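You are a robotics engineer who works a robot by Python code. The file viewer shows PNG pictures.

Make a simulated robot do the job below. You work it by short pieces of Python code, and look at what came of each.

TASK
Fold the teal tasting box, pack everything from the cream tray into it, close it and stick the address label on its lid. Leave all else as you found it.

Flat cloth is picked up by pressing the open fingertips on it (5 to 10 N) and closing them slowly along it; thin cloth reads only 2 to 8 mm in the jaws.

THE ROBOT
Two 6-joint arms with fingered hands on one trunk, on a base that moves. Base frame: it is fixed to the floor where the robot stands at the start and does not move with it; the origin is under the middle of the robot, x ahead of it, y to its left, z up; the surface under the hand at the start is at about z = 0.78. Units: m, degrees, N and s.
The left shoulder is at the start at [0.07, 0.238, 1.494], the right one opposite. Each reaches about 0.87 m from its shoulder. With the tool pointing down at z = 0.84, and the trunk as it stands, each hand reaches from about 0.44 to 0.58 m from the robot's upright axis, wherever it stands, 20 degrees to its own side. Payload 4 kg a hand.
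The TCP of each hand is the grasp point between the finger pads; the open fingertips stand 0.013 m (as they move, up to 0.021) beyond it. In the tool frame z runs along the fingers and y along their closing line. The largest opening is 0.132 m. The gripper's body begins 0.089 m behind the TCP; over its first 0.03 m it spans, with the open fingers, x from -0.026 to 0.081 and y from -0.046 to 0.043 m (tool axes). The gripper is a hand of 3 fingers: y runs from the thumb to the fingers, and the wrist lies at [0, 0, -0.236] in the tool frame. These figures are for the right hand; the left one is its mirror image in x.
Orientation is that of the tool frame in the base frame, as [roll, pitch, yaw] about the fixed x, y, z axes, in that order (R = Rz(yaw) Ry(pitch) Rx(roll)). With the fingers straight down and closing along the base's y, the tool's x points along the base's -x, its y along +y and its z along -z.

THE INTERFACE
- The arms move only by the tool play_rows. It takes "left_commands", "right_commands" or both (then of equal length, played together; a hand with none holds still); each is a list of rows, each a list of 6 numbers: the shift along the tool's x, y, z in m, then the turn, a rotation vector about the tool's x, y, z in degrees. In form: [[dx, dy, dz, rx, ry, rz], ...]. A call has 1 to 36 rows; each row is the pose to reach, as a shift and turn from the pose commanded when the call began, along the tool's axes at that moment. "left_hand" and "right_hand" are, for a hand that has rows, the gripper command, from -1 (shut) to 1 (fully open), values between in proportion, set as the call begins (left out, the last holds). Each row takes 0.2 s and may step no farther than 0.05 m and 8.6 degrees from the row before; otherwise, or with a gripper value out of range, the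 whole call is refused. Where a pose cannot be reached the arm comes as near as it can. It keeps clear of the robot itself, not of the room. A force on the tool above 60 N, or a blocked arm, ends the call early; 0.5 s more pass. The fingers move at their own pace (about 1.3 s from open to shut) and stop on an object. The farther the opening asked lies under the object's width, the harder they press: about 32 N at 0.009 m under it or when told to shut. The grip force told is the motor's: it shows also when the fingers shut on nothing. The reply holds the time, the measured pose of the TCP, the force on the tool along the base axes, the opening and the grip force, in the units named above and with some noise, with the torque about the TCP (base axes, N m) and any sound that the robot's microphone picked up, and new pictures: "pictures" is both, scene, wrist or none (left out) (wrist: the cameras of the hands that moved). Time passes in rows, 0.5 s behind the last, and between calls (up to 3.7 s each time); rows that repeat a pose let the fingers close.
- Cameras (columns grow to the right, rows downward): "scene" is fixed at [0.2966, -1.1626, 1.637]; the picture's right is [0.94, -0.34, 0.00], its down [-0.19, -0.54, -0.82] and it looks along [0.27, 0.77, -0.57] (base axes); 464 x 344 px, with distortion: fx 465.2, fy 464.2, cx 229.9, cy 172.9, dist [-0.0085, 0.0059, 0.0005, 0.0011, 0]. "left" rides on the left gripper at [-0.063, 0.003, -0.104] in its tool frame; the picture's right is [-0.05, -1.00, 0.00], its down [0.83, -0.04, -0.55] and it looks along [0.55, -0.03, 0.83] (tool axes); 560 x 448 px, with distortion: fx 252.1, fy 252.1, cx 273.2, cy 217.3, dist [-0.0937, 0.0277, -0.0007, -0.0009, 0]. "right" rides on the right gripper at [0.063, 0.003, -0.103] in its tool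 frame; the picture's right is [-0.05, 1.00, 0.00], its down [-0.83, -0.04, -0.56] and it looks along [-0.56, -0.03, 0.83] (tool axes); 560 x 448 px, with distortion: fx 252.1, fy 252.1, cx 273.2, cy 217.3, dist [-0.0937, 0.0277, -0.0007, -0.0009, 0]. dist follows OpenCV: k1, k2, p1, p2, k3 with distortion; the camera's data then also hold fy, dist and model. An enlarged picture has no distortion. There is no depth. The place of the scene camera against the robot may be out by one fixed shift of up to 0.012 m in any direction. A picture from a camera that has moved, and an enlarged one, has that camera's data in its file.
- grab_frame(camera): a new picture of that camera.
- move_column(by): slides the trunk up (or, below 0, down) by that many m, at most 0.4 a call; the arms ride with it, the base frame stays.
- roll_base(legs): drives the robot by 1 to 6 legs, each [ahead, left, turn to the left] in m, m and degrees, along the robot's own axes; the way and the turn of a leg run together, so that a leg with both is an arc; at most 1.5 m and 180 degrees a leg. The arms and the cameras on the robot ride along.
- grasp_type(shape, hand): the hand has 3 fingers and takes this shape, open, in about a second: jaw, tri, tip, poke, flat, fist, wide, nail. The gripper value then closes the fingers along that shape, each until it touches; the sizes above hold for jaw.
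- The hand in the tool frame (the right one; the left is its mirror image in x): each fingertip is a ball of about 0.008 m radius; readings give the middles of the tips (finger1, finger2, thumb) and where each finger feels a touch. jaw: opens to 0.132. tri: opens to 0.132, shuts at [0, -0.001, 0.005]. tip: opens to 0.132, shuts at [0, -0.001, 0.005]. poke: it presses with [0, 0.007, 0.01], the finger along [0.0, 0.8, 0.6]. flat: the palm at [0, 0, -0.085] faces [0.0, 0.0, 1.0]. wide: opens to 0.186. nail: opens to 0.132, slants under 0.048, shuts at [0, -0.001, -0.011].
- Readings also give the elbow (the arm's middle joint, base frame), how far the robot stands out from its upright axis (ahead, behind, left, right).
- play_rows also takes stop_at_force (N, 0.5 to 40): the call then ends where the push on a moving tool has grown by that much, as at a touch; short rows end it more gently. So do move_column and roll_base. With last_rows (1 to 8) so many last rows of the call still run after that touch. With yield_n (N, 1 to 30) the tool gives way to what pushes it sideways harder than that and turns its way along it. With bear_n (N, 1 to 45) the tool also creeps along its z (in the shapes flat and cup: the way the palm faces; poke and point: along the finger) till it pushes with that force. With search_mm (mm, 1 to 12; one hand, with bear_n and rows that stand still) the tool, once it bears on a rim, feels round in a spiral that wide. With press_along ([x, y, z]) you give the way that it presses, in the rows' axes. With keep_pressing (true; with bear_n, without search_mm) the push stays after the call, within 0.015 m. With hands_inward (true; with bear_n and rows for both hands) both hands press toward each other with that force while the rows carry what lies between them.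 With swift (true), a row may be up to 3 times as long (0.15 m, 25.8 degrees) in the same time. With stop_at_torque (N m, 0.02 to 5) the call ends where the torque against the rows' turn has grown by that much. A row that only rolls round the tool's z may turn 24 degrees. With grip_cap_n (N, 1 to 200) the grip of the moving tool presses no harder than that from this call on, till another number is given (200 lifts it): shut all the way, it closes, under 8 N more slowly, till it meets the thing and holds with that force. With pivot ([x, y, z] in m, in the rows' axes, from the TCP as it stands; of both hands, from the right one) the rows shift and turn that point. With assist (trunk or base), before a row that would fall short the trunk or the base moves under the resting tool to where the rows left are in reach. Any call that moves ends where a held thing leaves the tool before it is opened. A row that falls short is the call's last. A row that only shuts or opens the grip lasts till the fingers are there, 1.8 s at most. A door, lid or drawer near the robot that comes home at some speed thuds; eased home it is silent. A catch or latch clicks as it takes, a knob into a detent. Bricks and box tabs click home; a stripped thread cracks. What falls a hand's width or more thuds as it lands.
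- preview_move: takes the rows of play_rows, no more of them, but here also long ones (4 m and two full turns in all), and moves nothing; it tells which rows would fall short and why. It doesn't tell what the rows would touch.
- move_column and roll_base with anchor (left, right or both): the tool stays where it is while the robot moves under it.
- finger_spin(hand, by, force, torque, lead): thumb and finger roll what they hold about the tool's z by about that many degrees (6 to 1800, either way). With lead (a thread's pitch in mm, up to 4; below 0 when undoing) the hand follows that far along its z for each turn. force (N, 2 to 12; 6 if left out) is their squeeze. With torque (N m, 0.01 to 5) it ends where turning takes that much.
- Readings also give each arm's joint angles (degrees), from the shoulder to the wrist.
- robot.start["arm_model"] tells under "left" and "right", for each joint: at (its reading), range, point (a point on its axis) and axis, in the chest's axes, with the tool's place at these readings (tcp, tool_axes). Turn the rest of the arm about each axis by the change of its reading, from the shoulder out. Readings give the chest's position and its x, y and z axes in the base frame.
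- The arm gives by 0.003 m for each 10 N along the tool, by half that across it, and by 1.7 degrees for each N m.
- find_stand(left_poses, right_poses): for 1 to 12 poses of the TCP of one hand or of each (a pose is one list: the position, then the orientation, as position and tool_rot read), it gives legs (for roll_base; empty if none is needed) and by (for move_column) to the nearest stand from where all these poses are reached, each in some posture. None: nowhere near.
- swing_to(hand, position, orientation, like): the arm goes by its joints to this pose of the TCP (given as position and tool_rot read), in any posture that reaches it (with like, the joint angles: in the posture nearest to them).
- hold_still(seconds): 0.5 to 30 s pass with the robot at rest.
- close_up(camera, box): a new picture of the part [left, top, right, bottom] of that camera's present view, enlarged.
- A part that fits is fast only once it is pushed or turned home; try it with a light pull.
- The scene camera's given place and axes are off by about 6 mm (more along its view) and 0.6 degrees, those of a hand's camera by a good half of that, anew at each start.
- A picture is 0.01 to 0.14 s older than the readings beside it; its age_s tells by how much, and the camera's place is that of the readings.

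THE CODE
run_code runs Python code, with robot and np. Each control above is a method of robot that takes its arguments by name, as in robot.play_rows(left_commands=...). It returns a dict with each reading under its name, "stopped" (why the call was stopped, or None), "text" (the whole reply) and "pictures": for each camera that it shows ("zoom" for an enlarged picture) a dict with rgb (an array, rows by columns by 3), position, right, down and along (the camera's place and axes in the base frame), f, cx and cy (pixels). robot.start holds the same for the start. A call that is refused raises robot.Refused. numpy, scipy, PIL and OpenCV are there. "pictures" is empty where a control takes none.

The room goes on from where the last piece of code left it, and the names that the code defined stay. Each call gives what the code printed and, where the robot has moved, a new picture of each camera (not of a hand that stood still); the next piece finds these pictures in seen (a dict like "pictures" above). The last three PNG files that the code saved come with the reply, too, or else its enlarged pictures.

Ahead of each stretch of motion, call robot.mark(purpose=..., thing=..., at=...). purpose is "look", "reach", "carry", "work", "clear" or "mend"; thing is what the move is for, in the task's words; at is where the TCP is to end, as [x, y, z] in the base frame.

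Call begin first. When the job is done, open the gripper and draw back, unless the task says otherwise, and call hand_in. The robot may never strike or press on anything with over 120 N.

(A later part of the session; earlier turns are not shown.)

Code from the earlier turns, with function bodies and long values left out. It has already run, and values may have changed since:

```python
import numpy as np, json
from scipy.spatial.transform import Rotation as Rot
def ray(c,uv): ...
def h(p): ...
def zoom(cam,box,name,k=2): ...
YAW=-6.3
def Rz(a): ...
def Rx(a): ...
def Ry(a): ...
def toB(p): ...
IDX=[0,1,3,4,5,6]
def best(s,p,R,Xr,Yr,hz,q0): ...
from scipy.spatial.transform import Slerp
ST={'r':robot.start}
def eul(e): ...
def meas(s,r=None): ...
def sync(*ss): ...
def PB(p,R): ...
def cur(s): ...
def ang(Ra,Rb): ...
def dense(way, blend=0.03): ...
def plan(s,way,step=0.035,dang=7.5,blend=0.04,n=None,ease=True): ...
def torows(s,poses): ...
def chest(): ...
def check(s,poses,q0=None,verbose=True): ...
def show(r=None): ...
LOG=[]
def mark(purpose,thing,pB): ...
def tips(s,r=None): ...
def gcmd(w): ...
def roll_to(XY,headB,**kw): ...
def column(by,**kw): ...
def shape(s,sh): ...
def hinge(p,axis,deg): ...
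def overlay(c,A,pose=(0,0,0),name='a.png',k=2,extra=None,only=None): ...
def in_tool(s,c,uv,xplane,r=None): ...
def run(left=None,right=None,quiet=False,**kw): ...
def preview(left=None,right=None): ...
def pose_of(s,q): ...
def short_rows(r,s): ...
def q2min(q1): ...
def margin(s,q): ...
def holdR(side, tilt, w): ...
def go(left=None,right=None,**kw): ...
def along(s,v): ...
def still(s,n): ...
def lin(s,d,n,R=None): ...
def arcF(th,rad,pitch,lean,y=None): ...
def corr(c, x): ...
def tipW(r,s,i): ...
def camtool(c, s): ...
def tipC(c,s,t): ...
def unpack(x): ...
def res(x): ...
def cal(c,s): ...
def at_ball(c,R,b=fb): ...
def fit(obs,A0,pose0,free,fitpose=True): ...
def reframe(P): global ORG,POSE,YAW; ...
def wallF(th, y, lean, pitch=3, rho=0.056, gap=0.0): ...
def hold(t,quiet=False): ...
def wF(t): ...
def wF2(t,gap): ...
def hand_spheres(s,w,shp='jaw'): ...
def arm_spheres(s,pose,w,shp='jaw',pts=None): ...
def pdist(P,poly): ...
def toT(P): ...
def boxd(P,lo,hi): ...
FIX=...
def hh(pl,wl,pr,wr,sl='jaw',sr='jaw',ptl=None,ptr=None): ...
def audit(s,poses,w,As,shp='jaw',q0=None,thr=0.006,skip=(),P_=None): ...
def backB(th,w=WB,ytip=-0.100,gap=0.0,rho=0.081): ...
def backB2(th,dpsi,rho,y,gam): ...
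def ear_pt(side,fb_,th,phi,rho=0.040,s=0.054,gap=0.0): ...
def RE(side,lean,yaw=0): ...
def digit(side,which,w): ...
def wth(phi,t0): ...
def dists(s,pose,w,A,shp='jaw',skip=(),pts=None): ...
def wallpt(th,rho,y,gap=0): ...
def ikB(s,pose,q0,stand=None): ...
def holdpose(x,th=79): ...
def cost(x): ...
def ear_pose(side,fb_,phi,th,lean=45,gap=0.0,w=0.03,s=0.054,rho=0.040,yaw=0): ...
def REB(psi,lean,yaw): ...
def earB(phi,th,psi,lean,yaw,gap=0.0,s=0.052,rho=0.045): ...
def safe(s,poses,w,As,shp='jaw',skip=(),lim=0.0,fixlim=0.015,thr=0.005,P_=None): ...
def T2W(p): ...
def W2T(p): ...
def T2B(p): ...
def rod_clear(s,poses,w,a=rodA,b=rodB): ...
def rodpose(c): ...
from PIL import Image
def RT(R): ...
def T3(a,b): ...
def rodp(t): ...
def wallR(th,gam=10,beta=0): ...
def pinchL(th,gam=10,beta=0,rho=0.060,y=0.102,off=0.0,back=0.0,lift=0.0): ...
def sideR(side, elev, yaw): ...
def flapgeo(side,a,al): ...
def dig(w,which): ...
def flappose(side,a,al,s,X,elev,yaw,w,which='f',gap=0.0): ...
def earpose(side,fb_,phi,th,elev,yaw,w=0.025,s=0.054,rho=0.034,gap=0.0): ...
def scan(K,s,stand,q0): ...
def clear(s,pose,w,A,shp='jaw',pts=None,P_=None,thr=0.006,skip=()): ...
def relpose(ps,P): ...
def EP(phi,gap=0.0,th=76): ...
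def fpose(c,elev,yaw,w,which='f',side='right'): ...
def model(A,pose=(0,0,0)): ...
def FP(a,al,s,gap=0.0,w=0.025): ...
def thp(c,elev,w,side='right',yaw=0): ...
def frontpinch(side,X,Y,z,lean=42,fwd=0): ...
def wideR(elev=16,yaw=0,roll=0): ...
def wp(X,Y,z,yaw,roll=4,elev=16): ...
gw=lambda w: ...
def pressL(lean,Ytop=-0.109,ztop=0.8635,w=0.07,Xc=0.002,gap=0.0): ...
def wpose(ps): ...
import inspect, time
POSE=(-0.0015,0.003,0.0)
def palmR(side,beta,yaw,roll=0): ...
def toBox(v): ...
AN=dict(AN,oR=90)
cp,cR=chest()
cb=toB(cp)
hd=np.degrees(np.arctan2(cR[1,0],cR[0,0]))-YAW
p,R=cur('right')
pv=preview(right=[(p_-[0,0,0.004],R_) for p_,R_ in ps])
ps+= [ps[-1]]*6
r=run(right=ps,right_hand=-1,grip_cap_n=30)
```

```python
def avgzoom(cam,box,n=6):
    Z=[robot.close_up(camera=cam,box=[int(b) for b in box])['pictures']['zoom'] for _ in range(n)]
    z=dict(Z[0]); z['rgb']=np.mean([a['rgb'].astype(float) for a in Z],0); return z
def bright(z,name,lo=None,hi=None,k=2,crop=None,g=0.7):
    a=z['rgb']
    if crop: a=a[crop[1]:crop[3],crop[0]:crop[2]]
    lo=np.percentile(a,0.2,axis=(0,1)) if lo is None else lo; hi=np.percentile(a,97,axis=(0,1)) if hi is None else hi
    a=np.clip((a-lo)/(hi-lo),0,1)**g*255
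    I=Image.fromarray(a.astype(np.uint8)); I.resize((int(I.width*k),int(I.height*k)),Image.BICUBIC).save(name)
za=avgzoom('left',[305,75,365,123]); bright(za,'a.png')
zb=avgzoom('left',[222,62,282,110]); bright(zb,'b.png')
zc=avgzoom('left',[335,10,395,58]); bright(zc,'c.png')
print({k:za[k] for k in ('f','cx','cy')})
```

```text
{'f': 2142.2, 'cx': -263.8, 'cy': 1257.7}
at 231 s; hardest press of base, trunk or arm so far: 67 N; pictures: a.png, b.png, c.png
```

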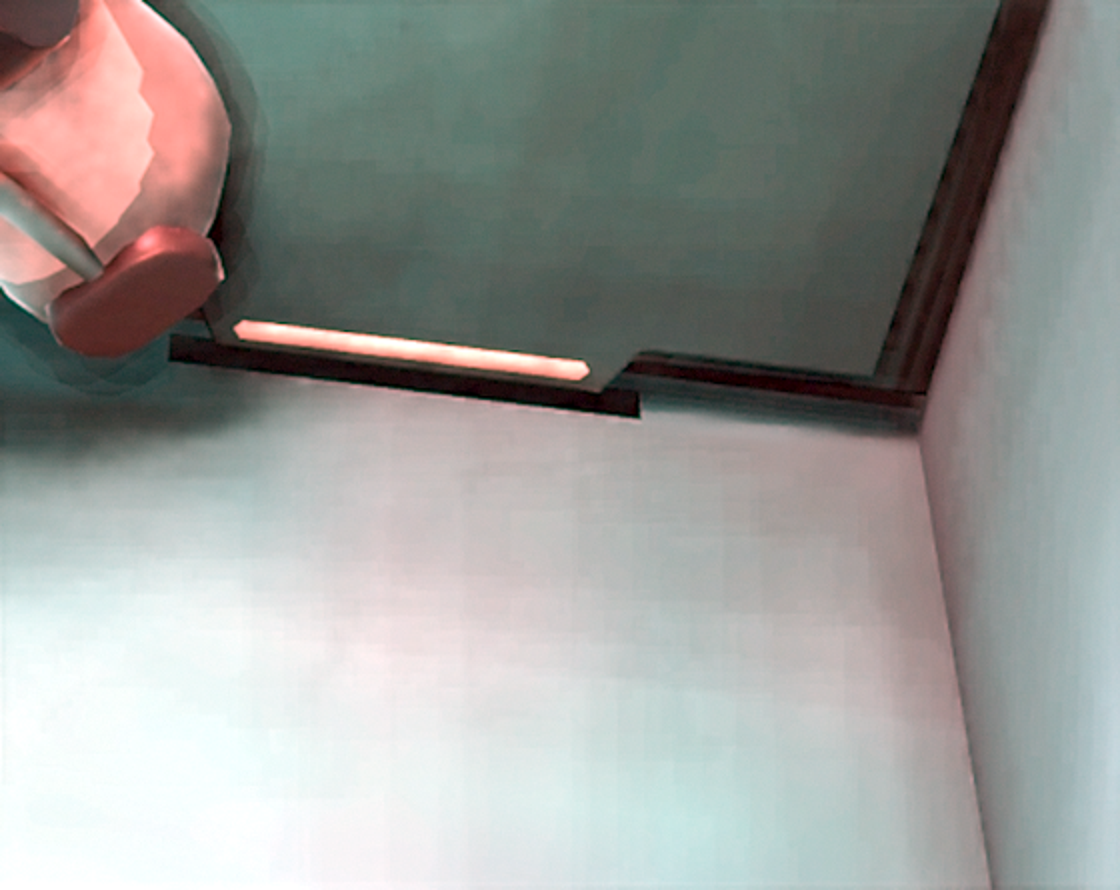

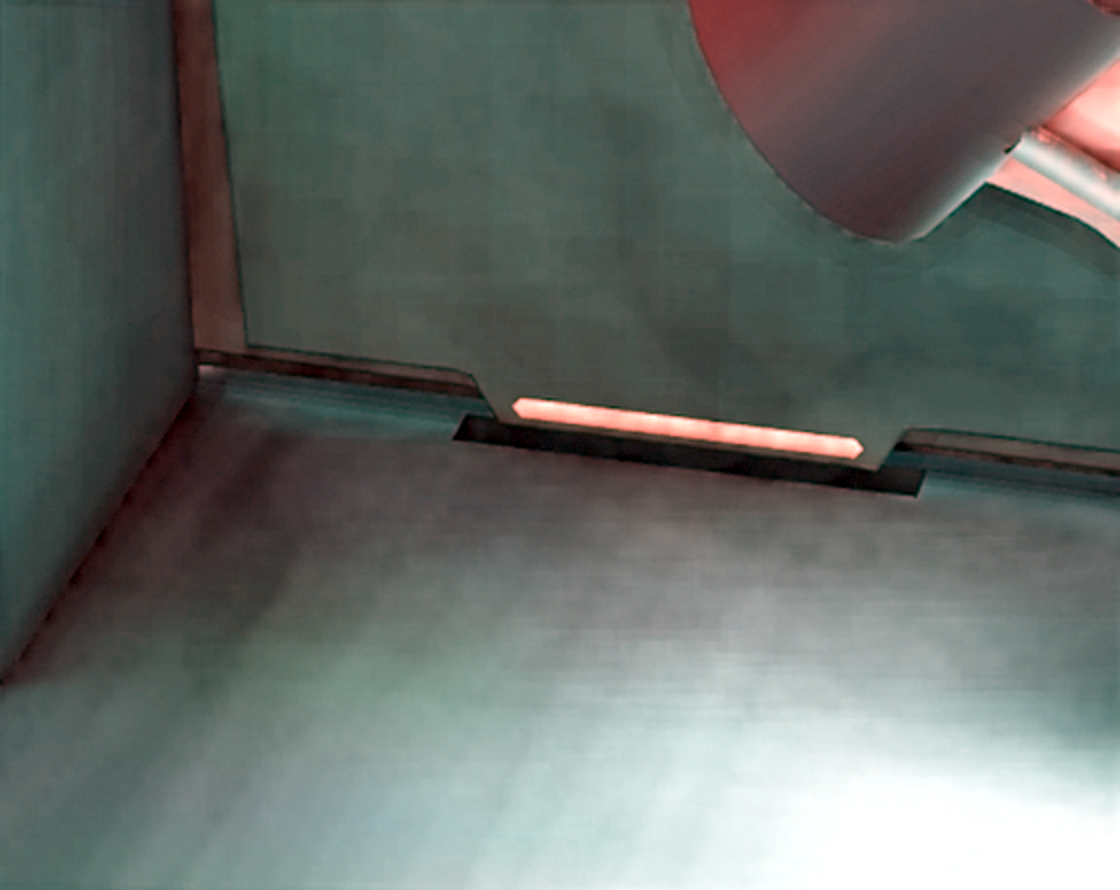

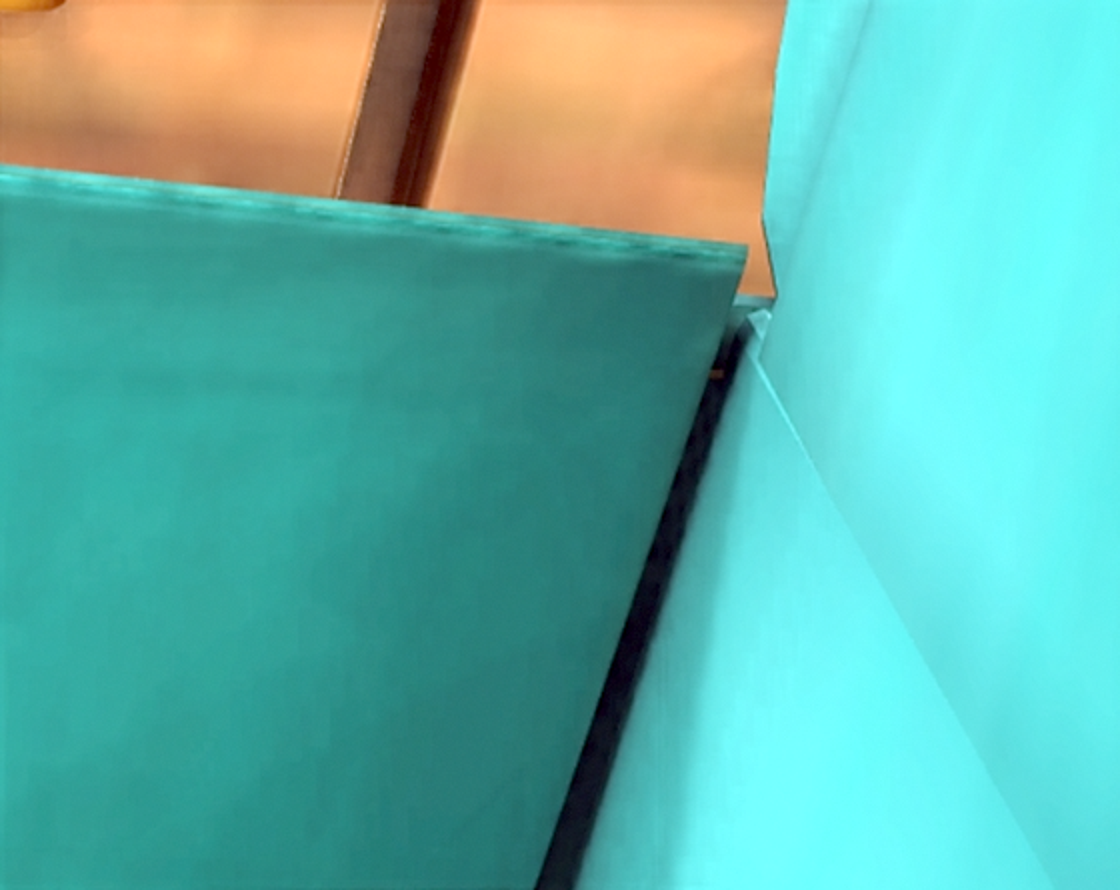

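```python
zs=cal(zoom('scene',[195,205,275,275],'a.png'),'scene')
cr=cal(robot.grab_frame(camera='right')['pictures']['right'],'right'); Image.fromarray(cr['rgb']).resize((1120,896),Image.LANCZOS).save('b.png')
zl=avgzoom('left',[190,0,290,80],3); bright(zl,'c.png',lo=np.array([0,0,0]),hi=np.array([200,200,200]))
cl=cal(robot.grab_frame(camera='left')['pictures']['left'],'left')
```

```text
at 231 s; hardest press of base, trunk or arm so far: 67 N; pictures: a.png, b.png, c.png
```

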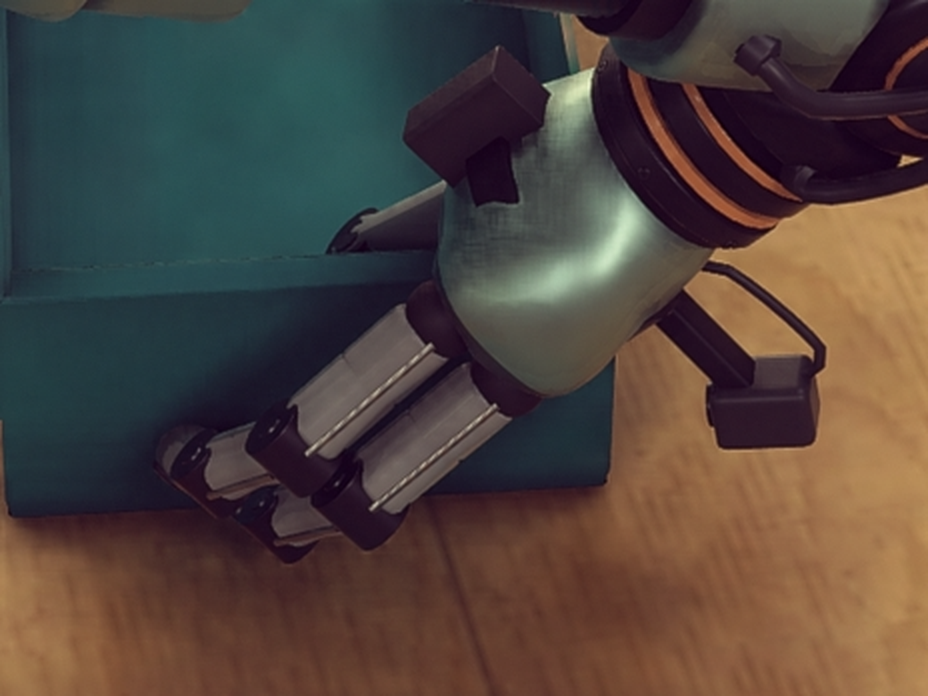

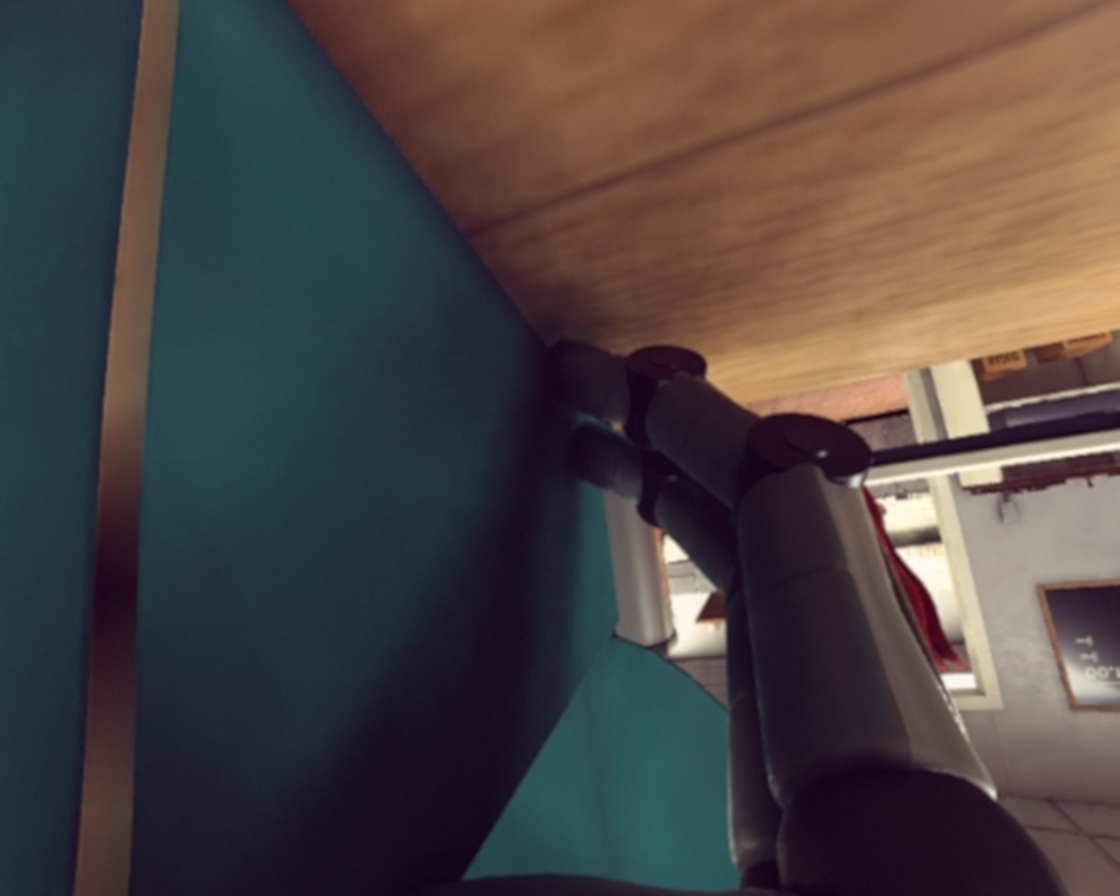

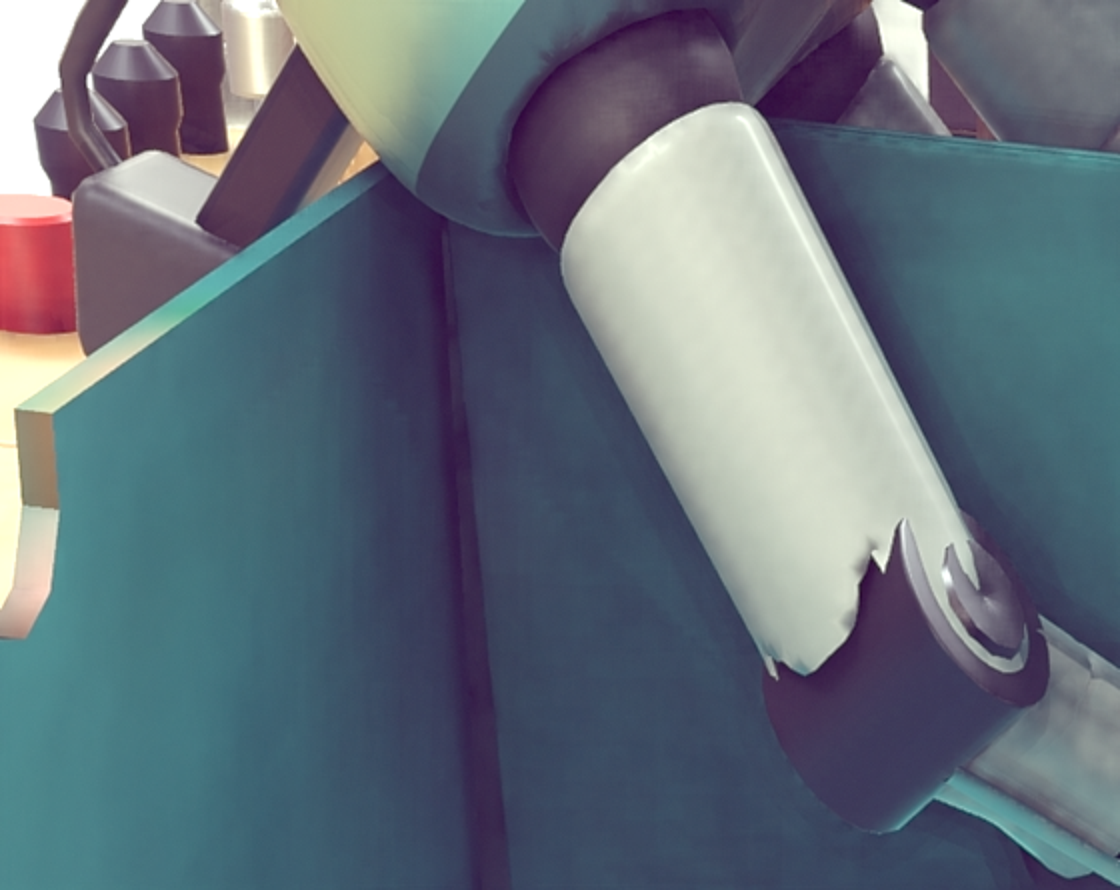

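```python
zl=cal(zl,'left')
def onY(c,uv,Y):
    o=toB(c['position']); d=Rz(YAW).T@ray(c,uv)[0]; return o+d*(Y-o[1])/d[1]
def onX(c,uv,X):
    o=toB(c['position']); d=Rz(YAW).T@ray(c,uv)[0]; return o+d*(X-o[0])/d[0]
def onZ(c,uv,Z):
    o=toB(c['position']); d=Rz(YAW).T@ray(c,uv)[0]; return o+d*(Z-o[2])/d[2]
p,R=meas('right'); pB,RB=toB(p),Rz(YAW).T@R
for n,uv,Y in (('ridge',(800,122),-0.114),('ridge',(1119,152),-0.114),('corner',(448,235),-0.112),('palm low',(520,237),-0.085),('thumb base',(625,135),-0.085)):
    q=onY(zl,h(uv),Y); print(n,q.round(4),'tool',(RB.T@(q-pB)).round(4))
for i in range(len(LOG)-6,len(LOG)):
    r=LOG[i]; print(r['time'],r.get('right_touch'),r['right_force'],r['right_ft_torque'])
print([l for l in LOG[-2]['text'].split('\n') if 'stop' in l or 'sound' in l or 'heard' in l])
overlay(cl,AN,POSE,'a.png',only=['base','F','B','oR','slotL0','slotL1','slotR0','slotR1'],extra=tips('right'))
```

```text
ridge [ 0.0416 -0.114   0.8599] tool [-0.0064 -0.0096 -0.0807]
ridge [ 0.0106 -0.114   0.8604] tool [-0.0278 -0.0033 -0.0592]
corner [ 0.0768 -0.112   0.8484] tool [ 0.0252 -0.0197 -0.0973]
palm low [ 0.0617 -0.085   0.8541] tool [ 0.0056 -0.0425 -0.0883]
thumb base [ 0.0518 -0.085   0.8621] tool [-0.0069 -0.0398 -0.0868]
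220.0 [[0.0113, 0.0044, 0.0028], [-0.012, 0.0083, 0.0044], [0.001, -0.0072, 0.0023]] [-0.4, -3.1, -0.6] [-0.03, -0.05, 0.07]
222.4 [None, [-0.0126, 0.0056, 0.0024], [0.0005, -0.0067, 0.0034]] [0.4, -1.9, 4.3] [0.04, 0.02, 0.05]
226.2 [[0.0162, 0.0085, 0.0108], [-0.0129, 0.0083, 0.0055], [0.0019, -0.0047, 0.0027]] [-9.6, -2.3, 26.8] [-0.38, -0.32, -0.14]
227.2 [[0.0159, 0.0085, 0.0123], [-0.013, 0.0087, 0.0048], [0.001, -0.005, 0.0021]] [-7.3, -1.0, 24.9] [-0.37, -0.27, -0.05]
228.8 [[0.0146, 0.0054, 0.0099], [-0.0132, 0.0086, 0.0058], [0.0027, -0.0054, 0.0016]] [-1.5, -2.2, 7.5] [-0.09, 0.0, 0.01]
230.6 [[0.0108, 0.0023, 0.0032], [-0.013, 0.0068, 0.0052], [0.0011, -0.0054, 0.0014]] [-1.5, -2.5, -0.2] [0.02, -0.08, 0.09]
['stops so far: 2, the hardest at 71 N', 'stopped in row 6 (right hand): the force on the tool passed its limit at 71 N (the readings are from after the stop); the commanded pose is now the measured one']
at 231 s; hardest press of base, trunk or arm so far: 67 N; pictures: a.png
```

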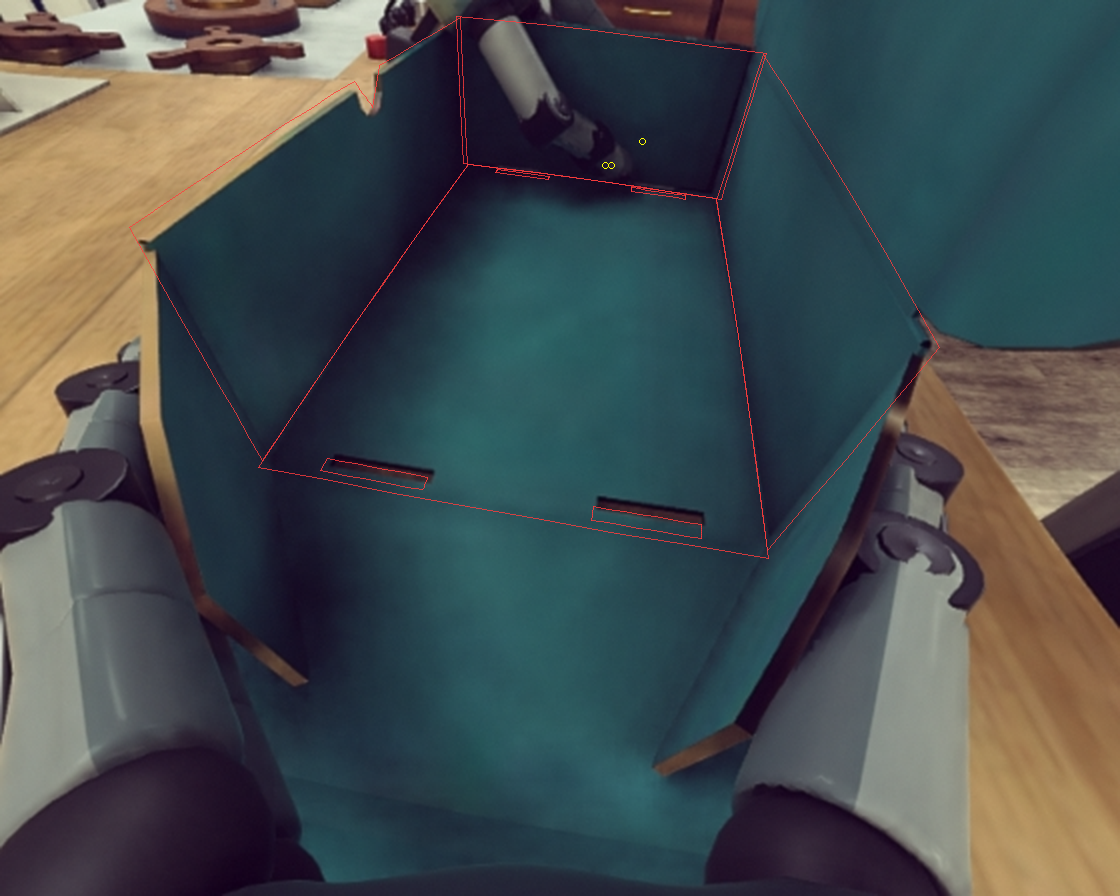

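```python
print(FIX)
def topL(side,elev,yaw,X,Ytop=0.1135,ztop=0.860,gap=0.0,w=0.0):
    # hand `side` reaches across the box and lays the backs of its two fingertips on the far wall's top
    sg=1 if side=='left' else -1
    R=sideR(side,elev,yaw); c=np.array([X,-sg*Ytop,ztop+0.0085+gap]); return c-R@dig(w,'f'),R
def pinchW(side,lean,beta,yaw,X=-0.013,z=0.799):
    sg=1 if side=='left' else -1
    return np.array([X,sg*0.1155,z]),Rx(-sg*lean)@Rz(sg*yaw)@Ry(beta)@sideR(side,90,0)
print(pinchW('right',17,0,0)[1].round(2))
t=time.time(); q,e,pt=ikB('left',topL('left',35,-15,0.04),np.array([20,0,0,50,60,-90,0.]),(-0.45,0.1,-20,1.42)); print(q.round(),e,time.time()-t)
```

```text
{'table': ([-0.157, -0.36, 0.74], [0.62, 0.56, 0.78]), 'table2': ([-0.01, -0.9, 0.7], [0.8, -0.375, 0.775]), 'disp': ([0.18, 0.295, 0.78], [0.292, 0.412, 0.856]), 'sign': ([0.3, -0.34, 0.78], [0.62, 0.12, 1.1]), 'tray': ([0.335, 0.135, 0.78], [0.6, 0.46, 0.81]), 'tools': ([0.048, -0.6, 0.7], [0.2, -0.398, 0.945])}
[[ 1.    0.    0.  ]
 [ 0.   -0.96  0.29]
 [ 0.   -0.29 -0.96]]
[ 26.  -8.   0.  44.  51. -70.  79.] 2.4087836314140044e-06 0.009551763534545898
at 231 s; hardest press of base, trunk or arm so far: 67 N; pictures: none, as the robot has not moved
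```

```python
zs=cal(zoom('scene',[175,195,275,275],'a.png'),'scene')
AN={'F':90,'B':89,'eFR':90,'eBR':90,'oR':90,'iR':180,'eFL':50,'eBL':50}
rng=np.random.default_rng(0)
def evalc(x,verbose=False):
    sx,sy,hd,cz,el,yw,Xp,lean,beta,ry=x
    st=(sx,sy,hd,cz); PL=topL('left',el,yw,Xp); PR=pinchW('right',lean,beta,ry)
    ql,e1,pl=ikB('left',PL,np.array([26,-5,0,44,51,-70,79.]),st); qr,e2,pr=ikB('right',PR,np.array([5,0,0,85,17,-92,94.]),st)
    ml=margin('left',ql)-e1*1000; mr=margin('right',qr)-e2*1000
    ml=min(ml,(ql[3]-15)/2); mr=min(mr,(qr[3]-15)/2)
    a=clear('left',PL,0.0,AN,'jaw',pl,(0,0,0),0.03,skip=('-iR','-oR','eFR','eBR','table2','tools','disp','sign','tray'))
    b=clear('right',PR,0.009,AN,'jaw',pr,(0,0,0),0.03,skip=('tip-','0-','eFR','eBR','1-table','1-base','table2','tools','disp','sign','tray','-iR','-oR'))
    d=hh(PL,0.0,PR,0.009,ptl=pl,ptr=pr)
    c=min([30]+list(a.values())+list(b.values()))
    if verbose: print(np.round(x,3),'\n ml %.1f mr %.1f'%(ml,mr),ql.round(),qr.round(),a,b,d)
    return min(ml*3,mr*3,c,d[2]*1.5)
from scipy.optimize import minimize
lo=np.array([-0.56,-0.15,-45,1.28,22,-35,0.03,5,-10,-15]); hi=np.array([-0.36,0.35,15,1.49,50,20,0.05,20,10,15])
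t=time.time(); res=[]
for i in range(1500):
    x=lo+(hi-lo)*rng.random(10); x[1]=-0.02+x[0]*np.tan(np.radians(x[2]))+rng.normal()*0.035
    res.append((evalc(x),x))
    if time.time()-t>50: break
res.sort(key=lambda a:-a[0]); print(len(res))
for s_,x in res[:6]: print(round(s_,1),end=' '); evalc(x,True)
```

```text
519
2.3 [ -0.451   0.234 -30.109   1.342  33.66  -15.042   0.049  14.707   1.797  13.402] 
 ml 2.8 mr 5.5 [ 30. -10.   0.  51.  48. -67.  95.] [ 40. -10.   0.  38.   5. -86.  79.] {'fctip-F': 10.4, 'fc0-F': 8.6, 'fc1-F': 3.3, 'fc2-F': 2.3, 'fa0-F': 29.3, 'fa1-F': 18.3, 'fa2-F': 15.0} {'forearm-lid': 21.2, 'forearm-T': 2.3, 'abox-dR': 18.3, 'forearm-dR': 21.6} ('thtip', 'cam', np.float64(15.2))
2.1 [ -0.427   0.183 -25.401   1.46   22.005  -0.233   0.036  14.429  -4.973  -8.707] 
 ml 2.5 mr 5.2 [ 27. -10.   0.  22.  84. -48.  55.] [ 29.  -8.   0.  34.  10. -64.  56.] {'fctip-F': 21.5, 'fc0-F': 21.1, 'fc1-F': 17.4, 'fc2-F': 15.8} {'palm-lid': 27.5, 'forearm-T': 16.9, 'palm-dR': 24.5, 'body-dR': 18.3, 'ft-dR': 12.0, 'abox-dR': 2.1, 'wrist-dR': 15.8, 'forearm-dR': 28.9} ('thtip', 'cam', np.float64(6.1))
0.8 [ -0.49    0.168 -26.457   1.378  32.135  -6.172   0.031  19.234  -5.778 -12.476] 
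 ml 4.0 mr 4.7 [ 24.  -8.   0.  54.  53. -62.  92.] [ 39. -11.   0.  31.  14. -72.  55.] {'fctip-F': 26.6, 'fc0-F': 25.8, 'fc1-F': 20.0, 'fc2-F': 17.7, 'forearm-lid': 21.4, 'forearm-T': 14.1, 'forearm-dL': 22.0} {'palm-lid': 29.3, 'palm-dR': 21.8, 'body-dR': 16.6, 'ft-dR': 10.0, 'abox-dR': 0.8, 'wrist-dR': 18.9, 'forearm-dR': 23.2} ('th0', 'cam', np.float64(9.9))
-0.8 [ -0.426   0.22  -34.029   1.368  32.594 -28.457   0.039  14.354  -2.451   6.255] 
 ml 7.7 mr -0.3 [ 30.  -6.   0.  45.  54. -75.  83.] [ 32. -14.   0.  45.   2. -82.  70.] {'fctip-F': 20.6, 'fc0-F': 15.8, 'fc1-F': 2.4, 'fc2-F': 1.3, 'fa1-F': 16.0, 'fa2-F': 10.9} {'abox-lid': 26.3, 'forearm-lid': 17.8, 'forearm-T': 1.7, 'body-dR': 23.9, 'ft-dR': 19.7, 'abox-dR': 7.9, 'wrist-dR': 22.9, 'forearm-dR': 17.9} ('thtip', 'cam', np.float64(13.2))
-1.7 [ -0.499   0.062  -5.954   1.336  46.144 -20.114   0.043  13.523   2.569  11.863] 
 ml -0.6 mr 3.4 [ 50. -19.   0.  21.  33. -75.  81.] [ 20.  -7.   0.  72.   7. -95.  99.] {'fctip-F': 15.4, 'fc0-F': 13.9, 'fc1-F': 11.6, 'fc2-F': 15.5, 'fa1-F': 25.9, 'fa2-F': 24.1, 'forearm-T': 10.5} {'forearm-lid': 26.3, 'forearm-T': 25.0, 'abox-dR': 19.8, 'forearm-dR': 11.7} ('th1', 'palm', np.float64(10.3))
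-2.4 [ -0.542   0.108 -18.354   1.297  35.568 -10.496   0.042  11.516   2.018   6.115] 
 ml 7.6 mr 0.7 [ 38.  -8.   0.  47.  48. -77.  94.] [ 40. -15.   0.  44.  -0. -89.  88.] {'fctip-F': 16.4, 'fc0-F': 15.2, 'fc1-F': 9.7, 'fc2-F': 7.9, 'fa1-F': 29.3, 'fa2-F': 26.6, 'forearm-lid': 8.5, 'forearm-T': -2.4, 'forearm-dL': 12.0} {'abox-lid': 29.4, 'forearm-lid': 19.7, 'forearm-T': 11.1, 'abox-dR': 18.1, 'forearm-dR': 16.2} ('thtip', 'cam', np.float64(7.5))
at 231 s; hardest press of base, trunk or arm so far: 67 N; pictures: a.png
```

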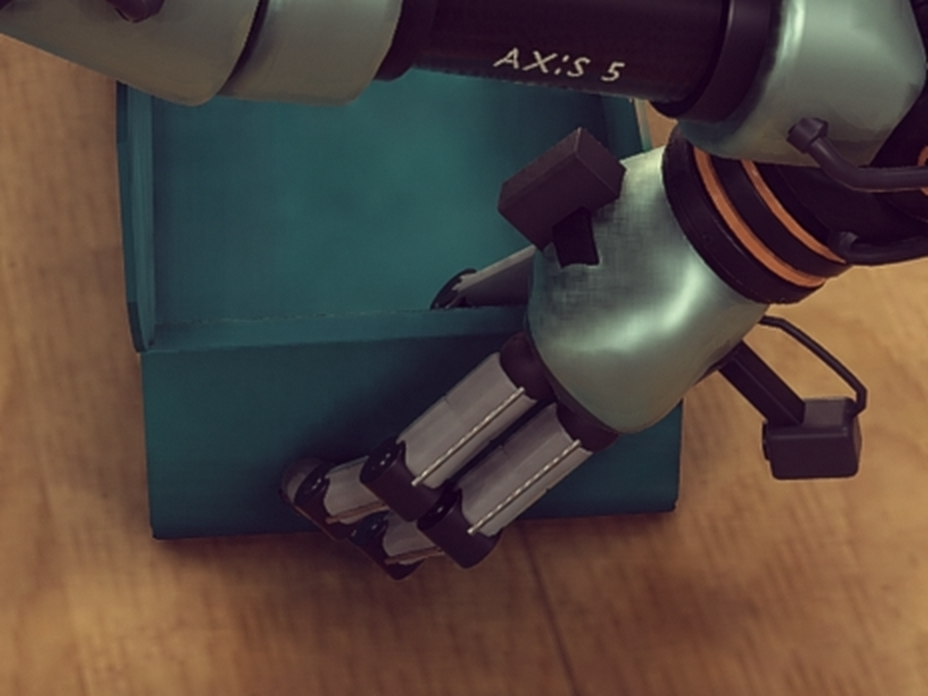

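```python
MM=model(AN,(0,0,0)); LIDP={k:MM[k] for k in ('lid','T','dL','dR')}
def evalf(x,verbose=False):
    sx,sy,hd,cz,el,yw,Xp,lean,beta,ry=x
    st=(sx,sy,hd,cz); PL=topL('left',el,yw,Xp); PR=pinchW('right',lean,beta,ry)
    ql,e1,pl=ikB('left',PL,QL0,st); qr,e2,pr=ikB('right',PR,QR0,st)
    ml=margin('left',ql)-e1*1000; mr=margin('right',qr)-e2*1000
    ml=min(ml,(ql[3]-20)/2); mr=min(mr,(qr[3]-20)/2)
    nl,P,r=arm_spheres('left',PL,0.0,'jaw',pl); nr,Q,q=arm_spheres('right',PR,0.009,'jaw',pr)
    D=np.linalg.norm(P[:,None]-Q[None],axis=2)-r[:,None]-q[None]
    S=np.vstack([P,Q]); rr=np.r_[r,q]
    c=min((pdist(S,v)-rr).min() for v in LIDP.values())*1000; f=(pdist(P,MM['F'])-r).min()*1000
    if verbose: print(np.round(x,3).tolist(),'\n ml %.1f mr %.1f lid %.1f F %.1f hh %.1f'%(ml,mr,c,f,D.min()*1000),ql.round(),qr.round())
    return min(ml*3,mr*3,c,f*2,D.min()*1000*1.3)
QL0=np.array([35,-10,0,40,45,-72,85.]); QR0=np.array([25,-8,0,55,8,-88,85.])
def es(f,x0,lo,hi,T,sig=0.12):
    x=np.array(x0,float); b=f(x); t=time.time(); n=0
    while time.time()-t<T:
        y=np.clip(x+(hi-lo)*sig*rng.normal(size=len(x))*(rng.random(len(x))<0.5),lo,hi)
        y[1]+=x[0]*(np.tan(np.radians(y[2]))-np.tan(np.radians(x[2])))
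        v=f(y); n+=1
        if v>b: x,b=y,v; sig=min(sig*1.4,0.2)
        else: sig=max(sig*0.97,0.02)
    return b,x,n
hi[8]=25
for k in (0,4,2):
    b,x,n=es(evalf,res[k][1],lo,hi,17); print(round(b,1),n,end=' '); evalf(x,True); res.append((b,x))
```

```text
18.0 722 [-0.49, 0.16, -23.737, 1.353, 43.955, -22.621, 0.046, 20.0, 1.896, 15.0] 
 ml 6.1 mr 6.1 lid 18.0 F 9.0 hh 16.4 [ 42. -10.   0.  35.  40. -74.  87.] [ 41. -10.   0.  32.  12. -82.  86.]
18.9 767 [-0.484, 0.195, -26.452, 1.331, 43.445, -26.276, 0.044, 17.916, 2.331, 10.076] 
 ml 6.4 mr 6.3 lid 19.0 F 9.5 hh 14.5 [ 45. -11.   0.  34.  40. -76.  88.] [ 43. -10.   0.  33.   9. -85.  79.]
17.5 712 [-0.482, 0.14, -20.768, 1.386, 29.19, -14.712, 0.03, 19.857, 2.844, -10.296] 
 ml 5.9 mr 6.0 lid 20.1 F 8.8 hh 13.5 [ 34.  -8.   0.  33.  59. -68.  76.] [ 37.  -9.   0.  33.  11. -79.  62.]
at 231 s; hardest press of base, trunk or arm so far: 67 N; pictures: none, as the robot has not moved
```

```python
def pinchW(side,lean,beta,yaw,X=-0.013,z=0.803):
    sg=1 if side=='left' else -1
    return np.array([X,sg*0.1155,z]),Rx(-sg*lean)@Rz(sg*yaw)@Ry(beta)@sideR(side,90,0)
lo2=lo.copy(); hi2=hi.copy(); lo2[4]=26; hi2[4]=36; hi2[7]=16; lo2[9]=3; hi2[9]=12; lo2[2]=-28
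out=[]
for x0 in ([-0.482,0.14,-20.8,1.386,30,-15,0.04,16,2,6],[-0.49,0.17,-24,1.34,36,-20,0.045,16,2,10],[-0.50,0.08,-12,1.36,34,-15,0.045,16,2,10]):
    b,x,n=es(evalf,x0,lo2,hi2,16); print(round(b,1),n,end=' '); evalf(x,True); out.append((b,x))
print(clear('right',pinchW('right',16,2,10),0.009,AN,'jaw',None,(0,0,0),0.012,skip=('eFR','eBR')))
```

```text
17.1 863 [-0.542, 0.17, -19.715, 1.305, 32.232, -8.522, 0.039, 15.18, 2.16, 5.923] 
 ml 5.8 mr 6.0 lid 17.1 F 8.6 hh 14.2 [ 44. -11.   0.  34.  52. -66.  90.] [ 48.  -9.   0.  32.   9. -86.  82.]
16.0 780 [-0.511, 0.17, -22.542, 1.347, 35.519, -11.294, 0.041, 15.388, 0.937, 9.585] 
 ml 5.4 mr 6.0 lid 16.0 F 8.0 hh 16.0 [ 38. -10.   0.  38.  49. -67.  90.] [ 43. -10.   0.  32.   7. -81.  83.]
15.6 774 [-0.517, 0.157, -20.185, 1.362, 34.68, -7.324, 0.044, 15.041, 0.726, 11.875] 
 ml 5.3 mr 5.4 lid 15.9 F 7.8 hh 16.3 [ 40. -10.   0.  31.  52. -62.  86.] [ 42.  -9.   0.  31.   8. -78.  86.]
{'fctip-base': 5.9, 'fatip-base': 5.6, 'thtip-base': 11.0, 'fctip-oR': 0.8, 'fc0-oR': 9.7, 'fatip-oR': -3.0, 'fa0-oR': 6.0, 'thtip-oR': 7.9, 'th0-oR': 8.4, 'th1-oR': 6.9, 'fctip-iR': 6.8, 'fatip-iR': 3.0, 'fa0-iR': 12.0, 'thtip-iR': 1.9, 'th0-iR': 2.4, 'th1-iR': 0.9, 'th2-iR': 6.8, 'fctip-table': 5.3, 'fatip-table': 7.3}
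at 231 s; hardest press of base, trunk or arm so far: 67 N; pictures: none, as the robot has not moved
```

```python
obs=[(zs,h((153,538)),'oR',3),(zs,h((675,511)),'oR',0),(zs,h((141,351)),'oR',2),(cl,h((329,461)),'slotL0',1),(cl,h((704,513)),'slotL1',1),(cl,h((433,472)),'slotL0',0),(cl,h((598,498)),'slotL1',0)]
A1,P1=fit(obs,dict(AN,tilt=1.0),np.array([0.,0.,0.]),['tilt'])
reframe(P1); sync(); print(tips('right').round(4),cur('right')[0])
def standB():
    cp,cR=chest(); b=toB(cp); return np.array([b[0],b[1],np.degrees(np.arctan2(cR[1,0],cR[0,0]))-YAW,b[2]])
def boxpose_for(stand):
    s0=standB(); yaw=s0[2]-stand[2]; o=np.r_[s0[:2],0]-Rz(yaw)@np.r_[stand[:2],0]; return np.array([o[0],o[1],yaw])
def inP(P,ps): return Rz(P[2])@ps[0]+[P[0],P[1],0],Rz(P[2])@ps[1]
print(standB()); PN=boxpose_for([-0.512,0.160,-21.0]); print('new box pose',PN,'T',toT(np.array([[PN[0],PN[1],0.78]])))
p0,R0=cur('right'); th0=tips('right')[2]; tht=R0.T@(th0-p0); R1=pinchW('right',15,1,10)[1]
S=Slerp([0,1],Rot.from_matrix([R0,R1]))
def carry(t,u):
    R=S(u).as_matrix(); th=th0+[0,0,0.0025*u]; rel=(th-R@tht,R)
    yaw=PN[2]*t; a=th0*(1-t)+inP(PN,(th0,R0))[0]*t; o=a-Rz(yaw)@th0; P=(o[0],o[1],yaw)
    return inP(P,rel),P
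sm=lambda x:np.clip(x,0,1)**2*(3-2*np.clip(x,0,1))
N=18; RP=[];PP=[]
for i in range(1,N+1):
    a,P=carry(sm((i-5)/(N-5)),sm((i-1)/12)); RP.append(a); PP.append(P)
pl0,Rl0=cur('left')
PRESS=topL('left',35,-10,0.042); WAIT=inP(PN,(PRESS[0]+[0.0,0.17,0.075],PRESS[1]))
LP=plan('left',[(pl0-0.085*Rl0[:,2],Rl0),(pl0+[0.05,0.12,0.09],Slerp([0,1],Rot.from_matrix([Rl0,WAIT[1]]))(0.45).as_matrix()),WAIT],n=N,dang=7.5)
print(np.abs(np.diff([cur('left')[0]]+[a[0] for a in LP],axis=0)).max())
oR=check('right',RP); oL=check('left',LP)
for i in range(N):
    wl=max(0,0.16-0.03*max(0,i-3))
    print(i,oR[i][0][IDX].round(),'m%.0f'%margin('right',oR[i][0]),clear('right',RP[i],0.009,AN,'jaw',oR[i][1],PP[i],0.015,skip=('tip-','0-','eFR','eBR','-iR','-oR','palm-F','th2-F','body-F','cam-F')),'| m%.0f'%margin('left',oL[i][0]),LP[i][0].round(3),clear('left',LP[i],min(wl,0.132),AN,'jaw',oL[i][1],PP[i],0.015,skip=('eFL','eBL') if i<4 else ()))
```

```text
pose [ 0.0026 -0.0024  1.7326] {'tilt': 0.3} err mm [1.2 2.7 1.  1.3 0.3 0.4 0.4]
frame [ 0.5864 -0.2346  0.    ] -13.86 robot at [-0.416  0.012  1.367]
[[-0.0138 -0.1237  0.7898]
 [-0.0329 -0.1233  0.8058]
 [-0.0171 -0.1042  0.7969]] [-0.01906987 -0.11454921  0.7994    ]
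[-0.41612633  0.01150834  7.69977159  1.3671    ]
new box pose [ 0.10980868  0.11703729 28.69977159] T [[0.12795006 0.06218792 0.78      ]]
0.0295783281732952
right rows 18 min margin 1.3 err 0.0000 jump 8 end q [ 41. -10.  32.   7. -78.  84.]
left rows 18 min margin 15.0 err 0.0000 jump 9 end q [ 20.   7.  78.  61. -87. 101.]
0 [  30.   -1.   39.   12. -112.  114.] m3 {'fc1-table': 13.4} | m15 [-0.003  0.132  0.824] {'fctip-F': 10.0, 'thtip-B': -5.8, 'th0-B': 5.8}
1 [  29.   -1.   41.   13. -113.  114.] m2 {'fc1-table': 13.5} | m18 [-0.007  0.162  0.832] {}
2 [  26.   -1.   47.   13. -114.  114.] m1 {'fc1-table': 13.8} | m21 [-0.01   0.191  0.841] {}
3 [  22.   -1.   55.   13. -114.  114.] m1 {'fc1-table': 14.1} | m23 [-0.002  0.204  0.853] {}
4 [  18.   -1.   63.   13. -113.  114.] m2 {'forearm-dR': 14.7, 'fc1-table': 14.4} | m24 [0.007 0.21  0.863] {}
5 [  14.   -1.   70.   13. -111.  113.] m4 {'fc1-table': 14.8} | m25 [0.016 0.216 0.874] {}
6 [  12.   -2.   75.   12. -108.  111.] m7 {} | m25 [0.025 0.222 0.884] {}
7 [  10.   -3.   78.   11. -105.  108.] m7 {} | m26 [0.035 0.228 0.894] {}
8 [  10.   -4.   79.   10. -101.  104.] m5 {} | m27 [0.044 0.234 0.904] {}
9 [ 11.  -5.  79.   9. -97. 101.] m4 {'forearm-dR': 14.6} | m27 [0.053 0.234 0.912] {}
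10 [ 12.  -6.  76.   8. -94.  97.] m3 {'forearm-dR': 14.2} | m26 [0.062 0.228 0.917] {}
11 [ 15.  -7.  72.   8. -91.  94.] m2 {'abox-dR': 11.3, 'forearm-dR': 14.5} | m25 [0.071 0.221 0.923] {}
12 [ 20.  -8.  66.   8. -89.  91.] m3 {'abox-dR': 9.4} | m23 [0.08  0.215 0.928] {}
13 [ 25.  -9.  58.   7. -87.  89.] m3 {'abox-dR': 9.4} | m22 [0.088 0.209 0.934] {}
14 [ 30.  -9.  49.   7. -84.  87.] m4 {'abox-dR': 9.4} | m21 [0.098 0.202 0.939] {}
15 [ 35.  -9.  41.   7. -81.  85.] m5 {'abox-dR': 9.4} | m19 [0.107 0.196 0.945] {}
16 [ 39. -10.  35.   7. -79.  84.] m6 {'abox-dR': 9.4} | m18 [0.115 0.189 0.95 ] {}
17 [ 41. -10.  32.   7. -78.  84.] m6 {'abox-dR': 9.4} | m18 [0.12  0.186 0.953] {}
at 231 s; hardest press of base, trunk or arm so far: 67 N; pictures: none, as the robot has not moved
```

```python
R1=pinchW('right',15,4,10)[1]; S=Slerp([0,1],Rot.from_matrix([R0,R1])); RP=[];PP=[]
for i in range(1,N+1):
    a,P=carry(sm((i-5)/(N-5)),sm((i-1)/12)); RP.append(a); PP.append(P)
oR=check('right',RP); bad=False
for i in range(3,N):
    c=clear('left',LP[i],0.15,AN,'jaw',oL[i][1],PP[i],0.012); 
    if c: print(i,c); bad=bad or min(c.values())<4
print(clear('right',RP[-1],0.009,AN,'jaw',oR[-1][1],PP[-1],0.03,skip=('tip-','0-','eFR','eBR','1-')))
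if not bad:
    mark('carry','teal tasting box: turn it so that both hands reach its right wall',RP[-1][0])
    r=go(left=LP,right=RP,right_hand=-1,grip_cap_n=12); print(tips('right').round(4))
    zs=cal(zoom('scene',[190,130,320,250],'a.png'),'scene'); overlay(zs,AN,PN,'a.png')
```

```text
right rows 18 min margin 1.3 err 0.0004 jump 11 end q [ 52.  -9.  11.   9. -71.  83.]
13 {'fatip-eFL': 7.4}
14 {'fctip-F': 7.0, 'fctip-eFL': 9.6, 'fatip-eFL': 3.8}
15 {'fctip-F': 8.9}
{'forearm-T': 23.9, 'th2-oR': 11.2, 'palm-oR': 26.6, 'th2-iR': 6.0, 'palm-iR': 27.7, 'abox-dR': 16.1}
at 231 s; hardest press of base, trunk or arm so far: 67 N; pictures: none, as the robot has not moved
```

```python
PN=boxpose_for([-0.503,0.157,-21.0])
R1=pinchW('right',15,3,10)[1]; S=Slerp([0,1],Rot.from_matrix([R0,R1])); RP=[];PP=[]
for i in range(1,N+1):
    a,P=carry(sm((i-5)/(N-5)),sm((i-1)/12)); RP.append(a); PP.append(P)
WAIT=inP(PN,(PRESS[0]+[0.0,0.17,0.095],PRESS[1]))
LP=plan('left',[(pl0-0.085*Rl0[:,2],Rl0),(pl0+[0.05,0.12,0.11],Slerp([0,1],Rot.from_matrix([Rl0,WAIT[1]]))(0.45).as_matrix()),WAIT],n=N,dang=7.5)
oR=check('right',RP); oL=check('left',LP); bad=False
for i in range(3,N):
    c=clear('left',LP[i],0.15,AN,'jaw',oL[i][1],PP[i],0.012); 
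    if c: print(i,c); bad=bad or min(c.values())<4
x=[-0.503,0.157,-21,1.367,35,-10,0.042,15,3,10]; evalf(x,True)
if not bad:
    mark('carry','teal tasting box: turn it so that both hands reach its right wall',RP[-1][0])
    r=go(left=LP,right=RP,right_hand=-1,grip_cap_n=12); print(tips('right').round(4))
    zs=cal(zoom('scene',[190,130,320,250],'a.png'),'scene'); overlay(zs,AN,PN,'a.png')
```

```text
right rows 18 min margin 1.3 err 0.0000 jump 8 end q [ 40. -10.  32.   7. -80.  84.]
left rows 18 min margin 15.0 err 0.0000 jump 10 end q [ 18.   8.  83.  61. -89. 105.]
[-0.503, 0.157, -21.0, 1.367, 35.0, -10.0, 0.042, 15.0, 3.0, 10.0] 
 ml 4.7 mr 4.4 lid 18.5 F 7.5 hh 13.6 [ 37. -10.   0.  35.  50. -64.  87.] [ 43. -10.   0.  29.   7. -79.  84.]
t 235.4 stopped: None
  left B [0.1096 0.1846 0.9741] z [ 0.256 -0.78  -0.571] y [-0.178  0.542 -0.821] F [-0.4  0.1  0.3] T [0.04 0.02 0.  ] w 0.1511 g 0.1 dev [-0.0007 -0.      0.0012]
  right B [0.1401 0.0076 0.7973] z [-0.174  0.203 -0.964] y [ 0.308 -0.918 -0.249] F [0.  0.3 1.5] T [-0.03  0.01  0.05] w 0.009 g 7.8 dev [ 0.0018  0.0023 -0.0009]
   | right_touch: [[0.0098, 0.0012, 0.0047], [-0.013, 0.0054, 0.0061], [0.0013, -0.008, 0.0028]]
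   | left joints allow a turn about the tool's z of: [270.0, -60.0]
   | right joints allow a turn about the tool's z of: [80.0, -250.0]
   | hardest press of base, trunk or arm so far: 67 N
   | stops so far: 2, the hardest at 71 N
[[ 0.1527  0.0051  0.7917]
 [ 0.132  -0.0068  0.7914]
 [ 0.1346  0.0212  0.7976]]
at 235 s; hardest press of base, trunk or arm so far: 67 N; pictures: scene, right, left, a.png
```

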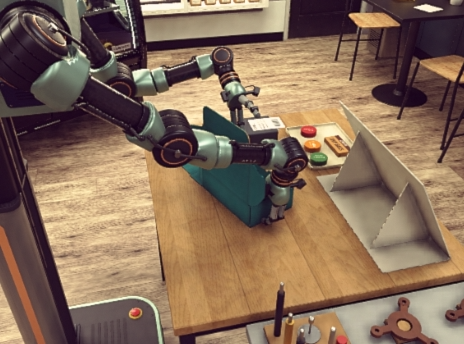

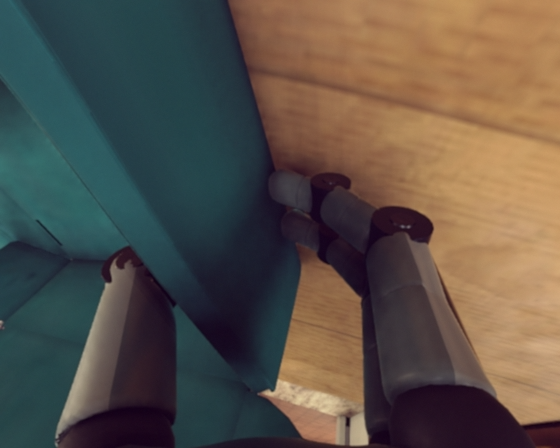

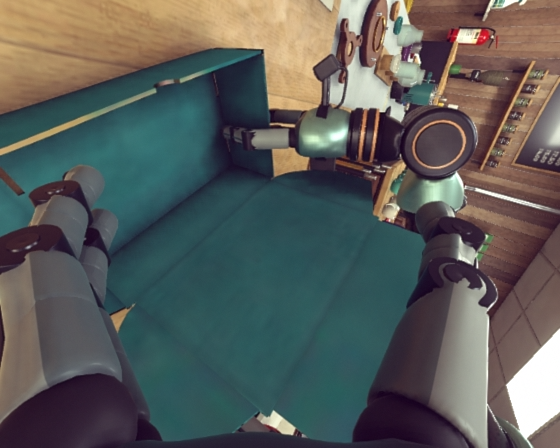

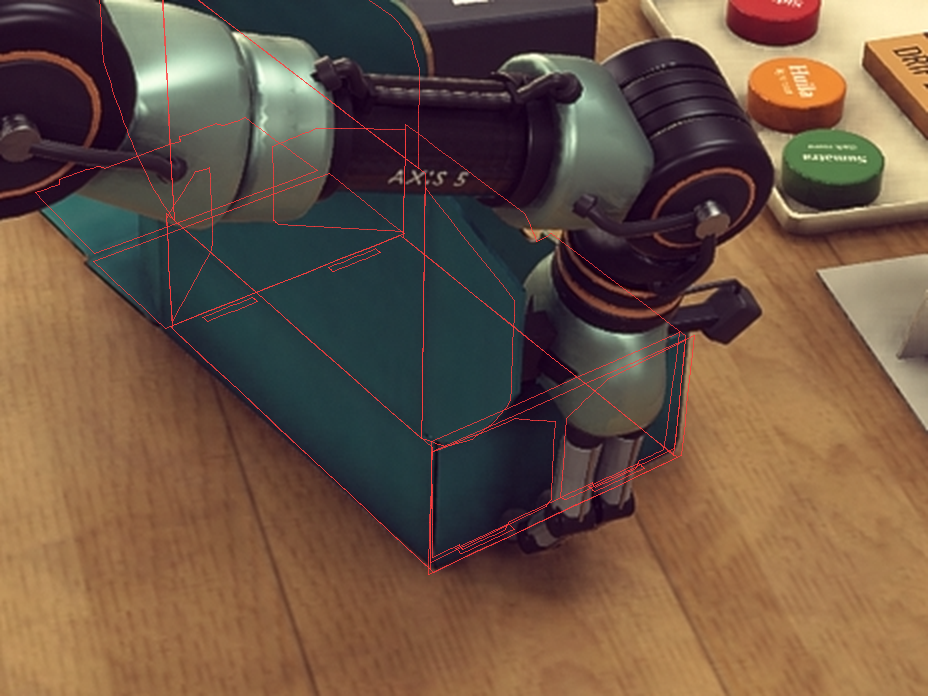

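```python
reframe(PN); print(standB(), tips('right').round(4))
cl=cal(robot.grab_frame(camera='left')['pictures']['left'],'left'); cr=cal(robot.grab_frame(camera='right')['pictures']['right'],'right')
zl=cal(zoom('left',[180,35,370,187],'a.png'),'left'); overlay(zl,AN,POSE,'b.png',only=['base','F','B','oR','slotR0','slotR1'],extra=tips('right'))
overlay(cr,AN,POSE,'c.png',only=['base','F','B','oR','slotL0','slotL1'])
```

```text
frame [ 0.7115 -0.1466  0.    ] 14.84 robot at [-0.502  0.157  1.367]
[ -0.50185985   0.15700826 -20.99433882   1.3672    ] [[-0.0071 -0.1218  0.7917]
 [-0.031  -0.1222  0.7914]
 [-0.0153 -0.099   0.7976]]
at 235 s; hardest press of base, trunk or arm so far: 67 N; pictures: a.png, b.png, c.png
```

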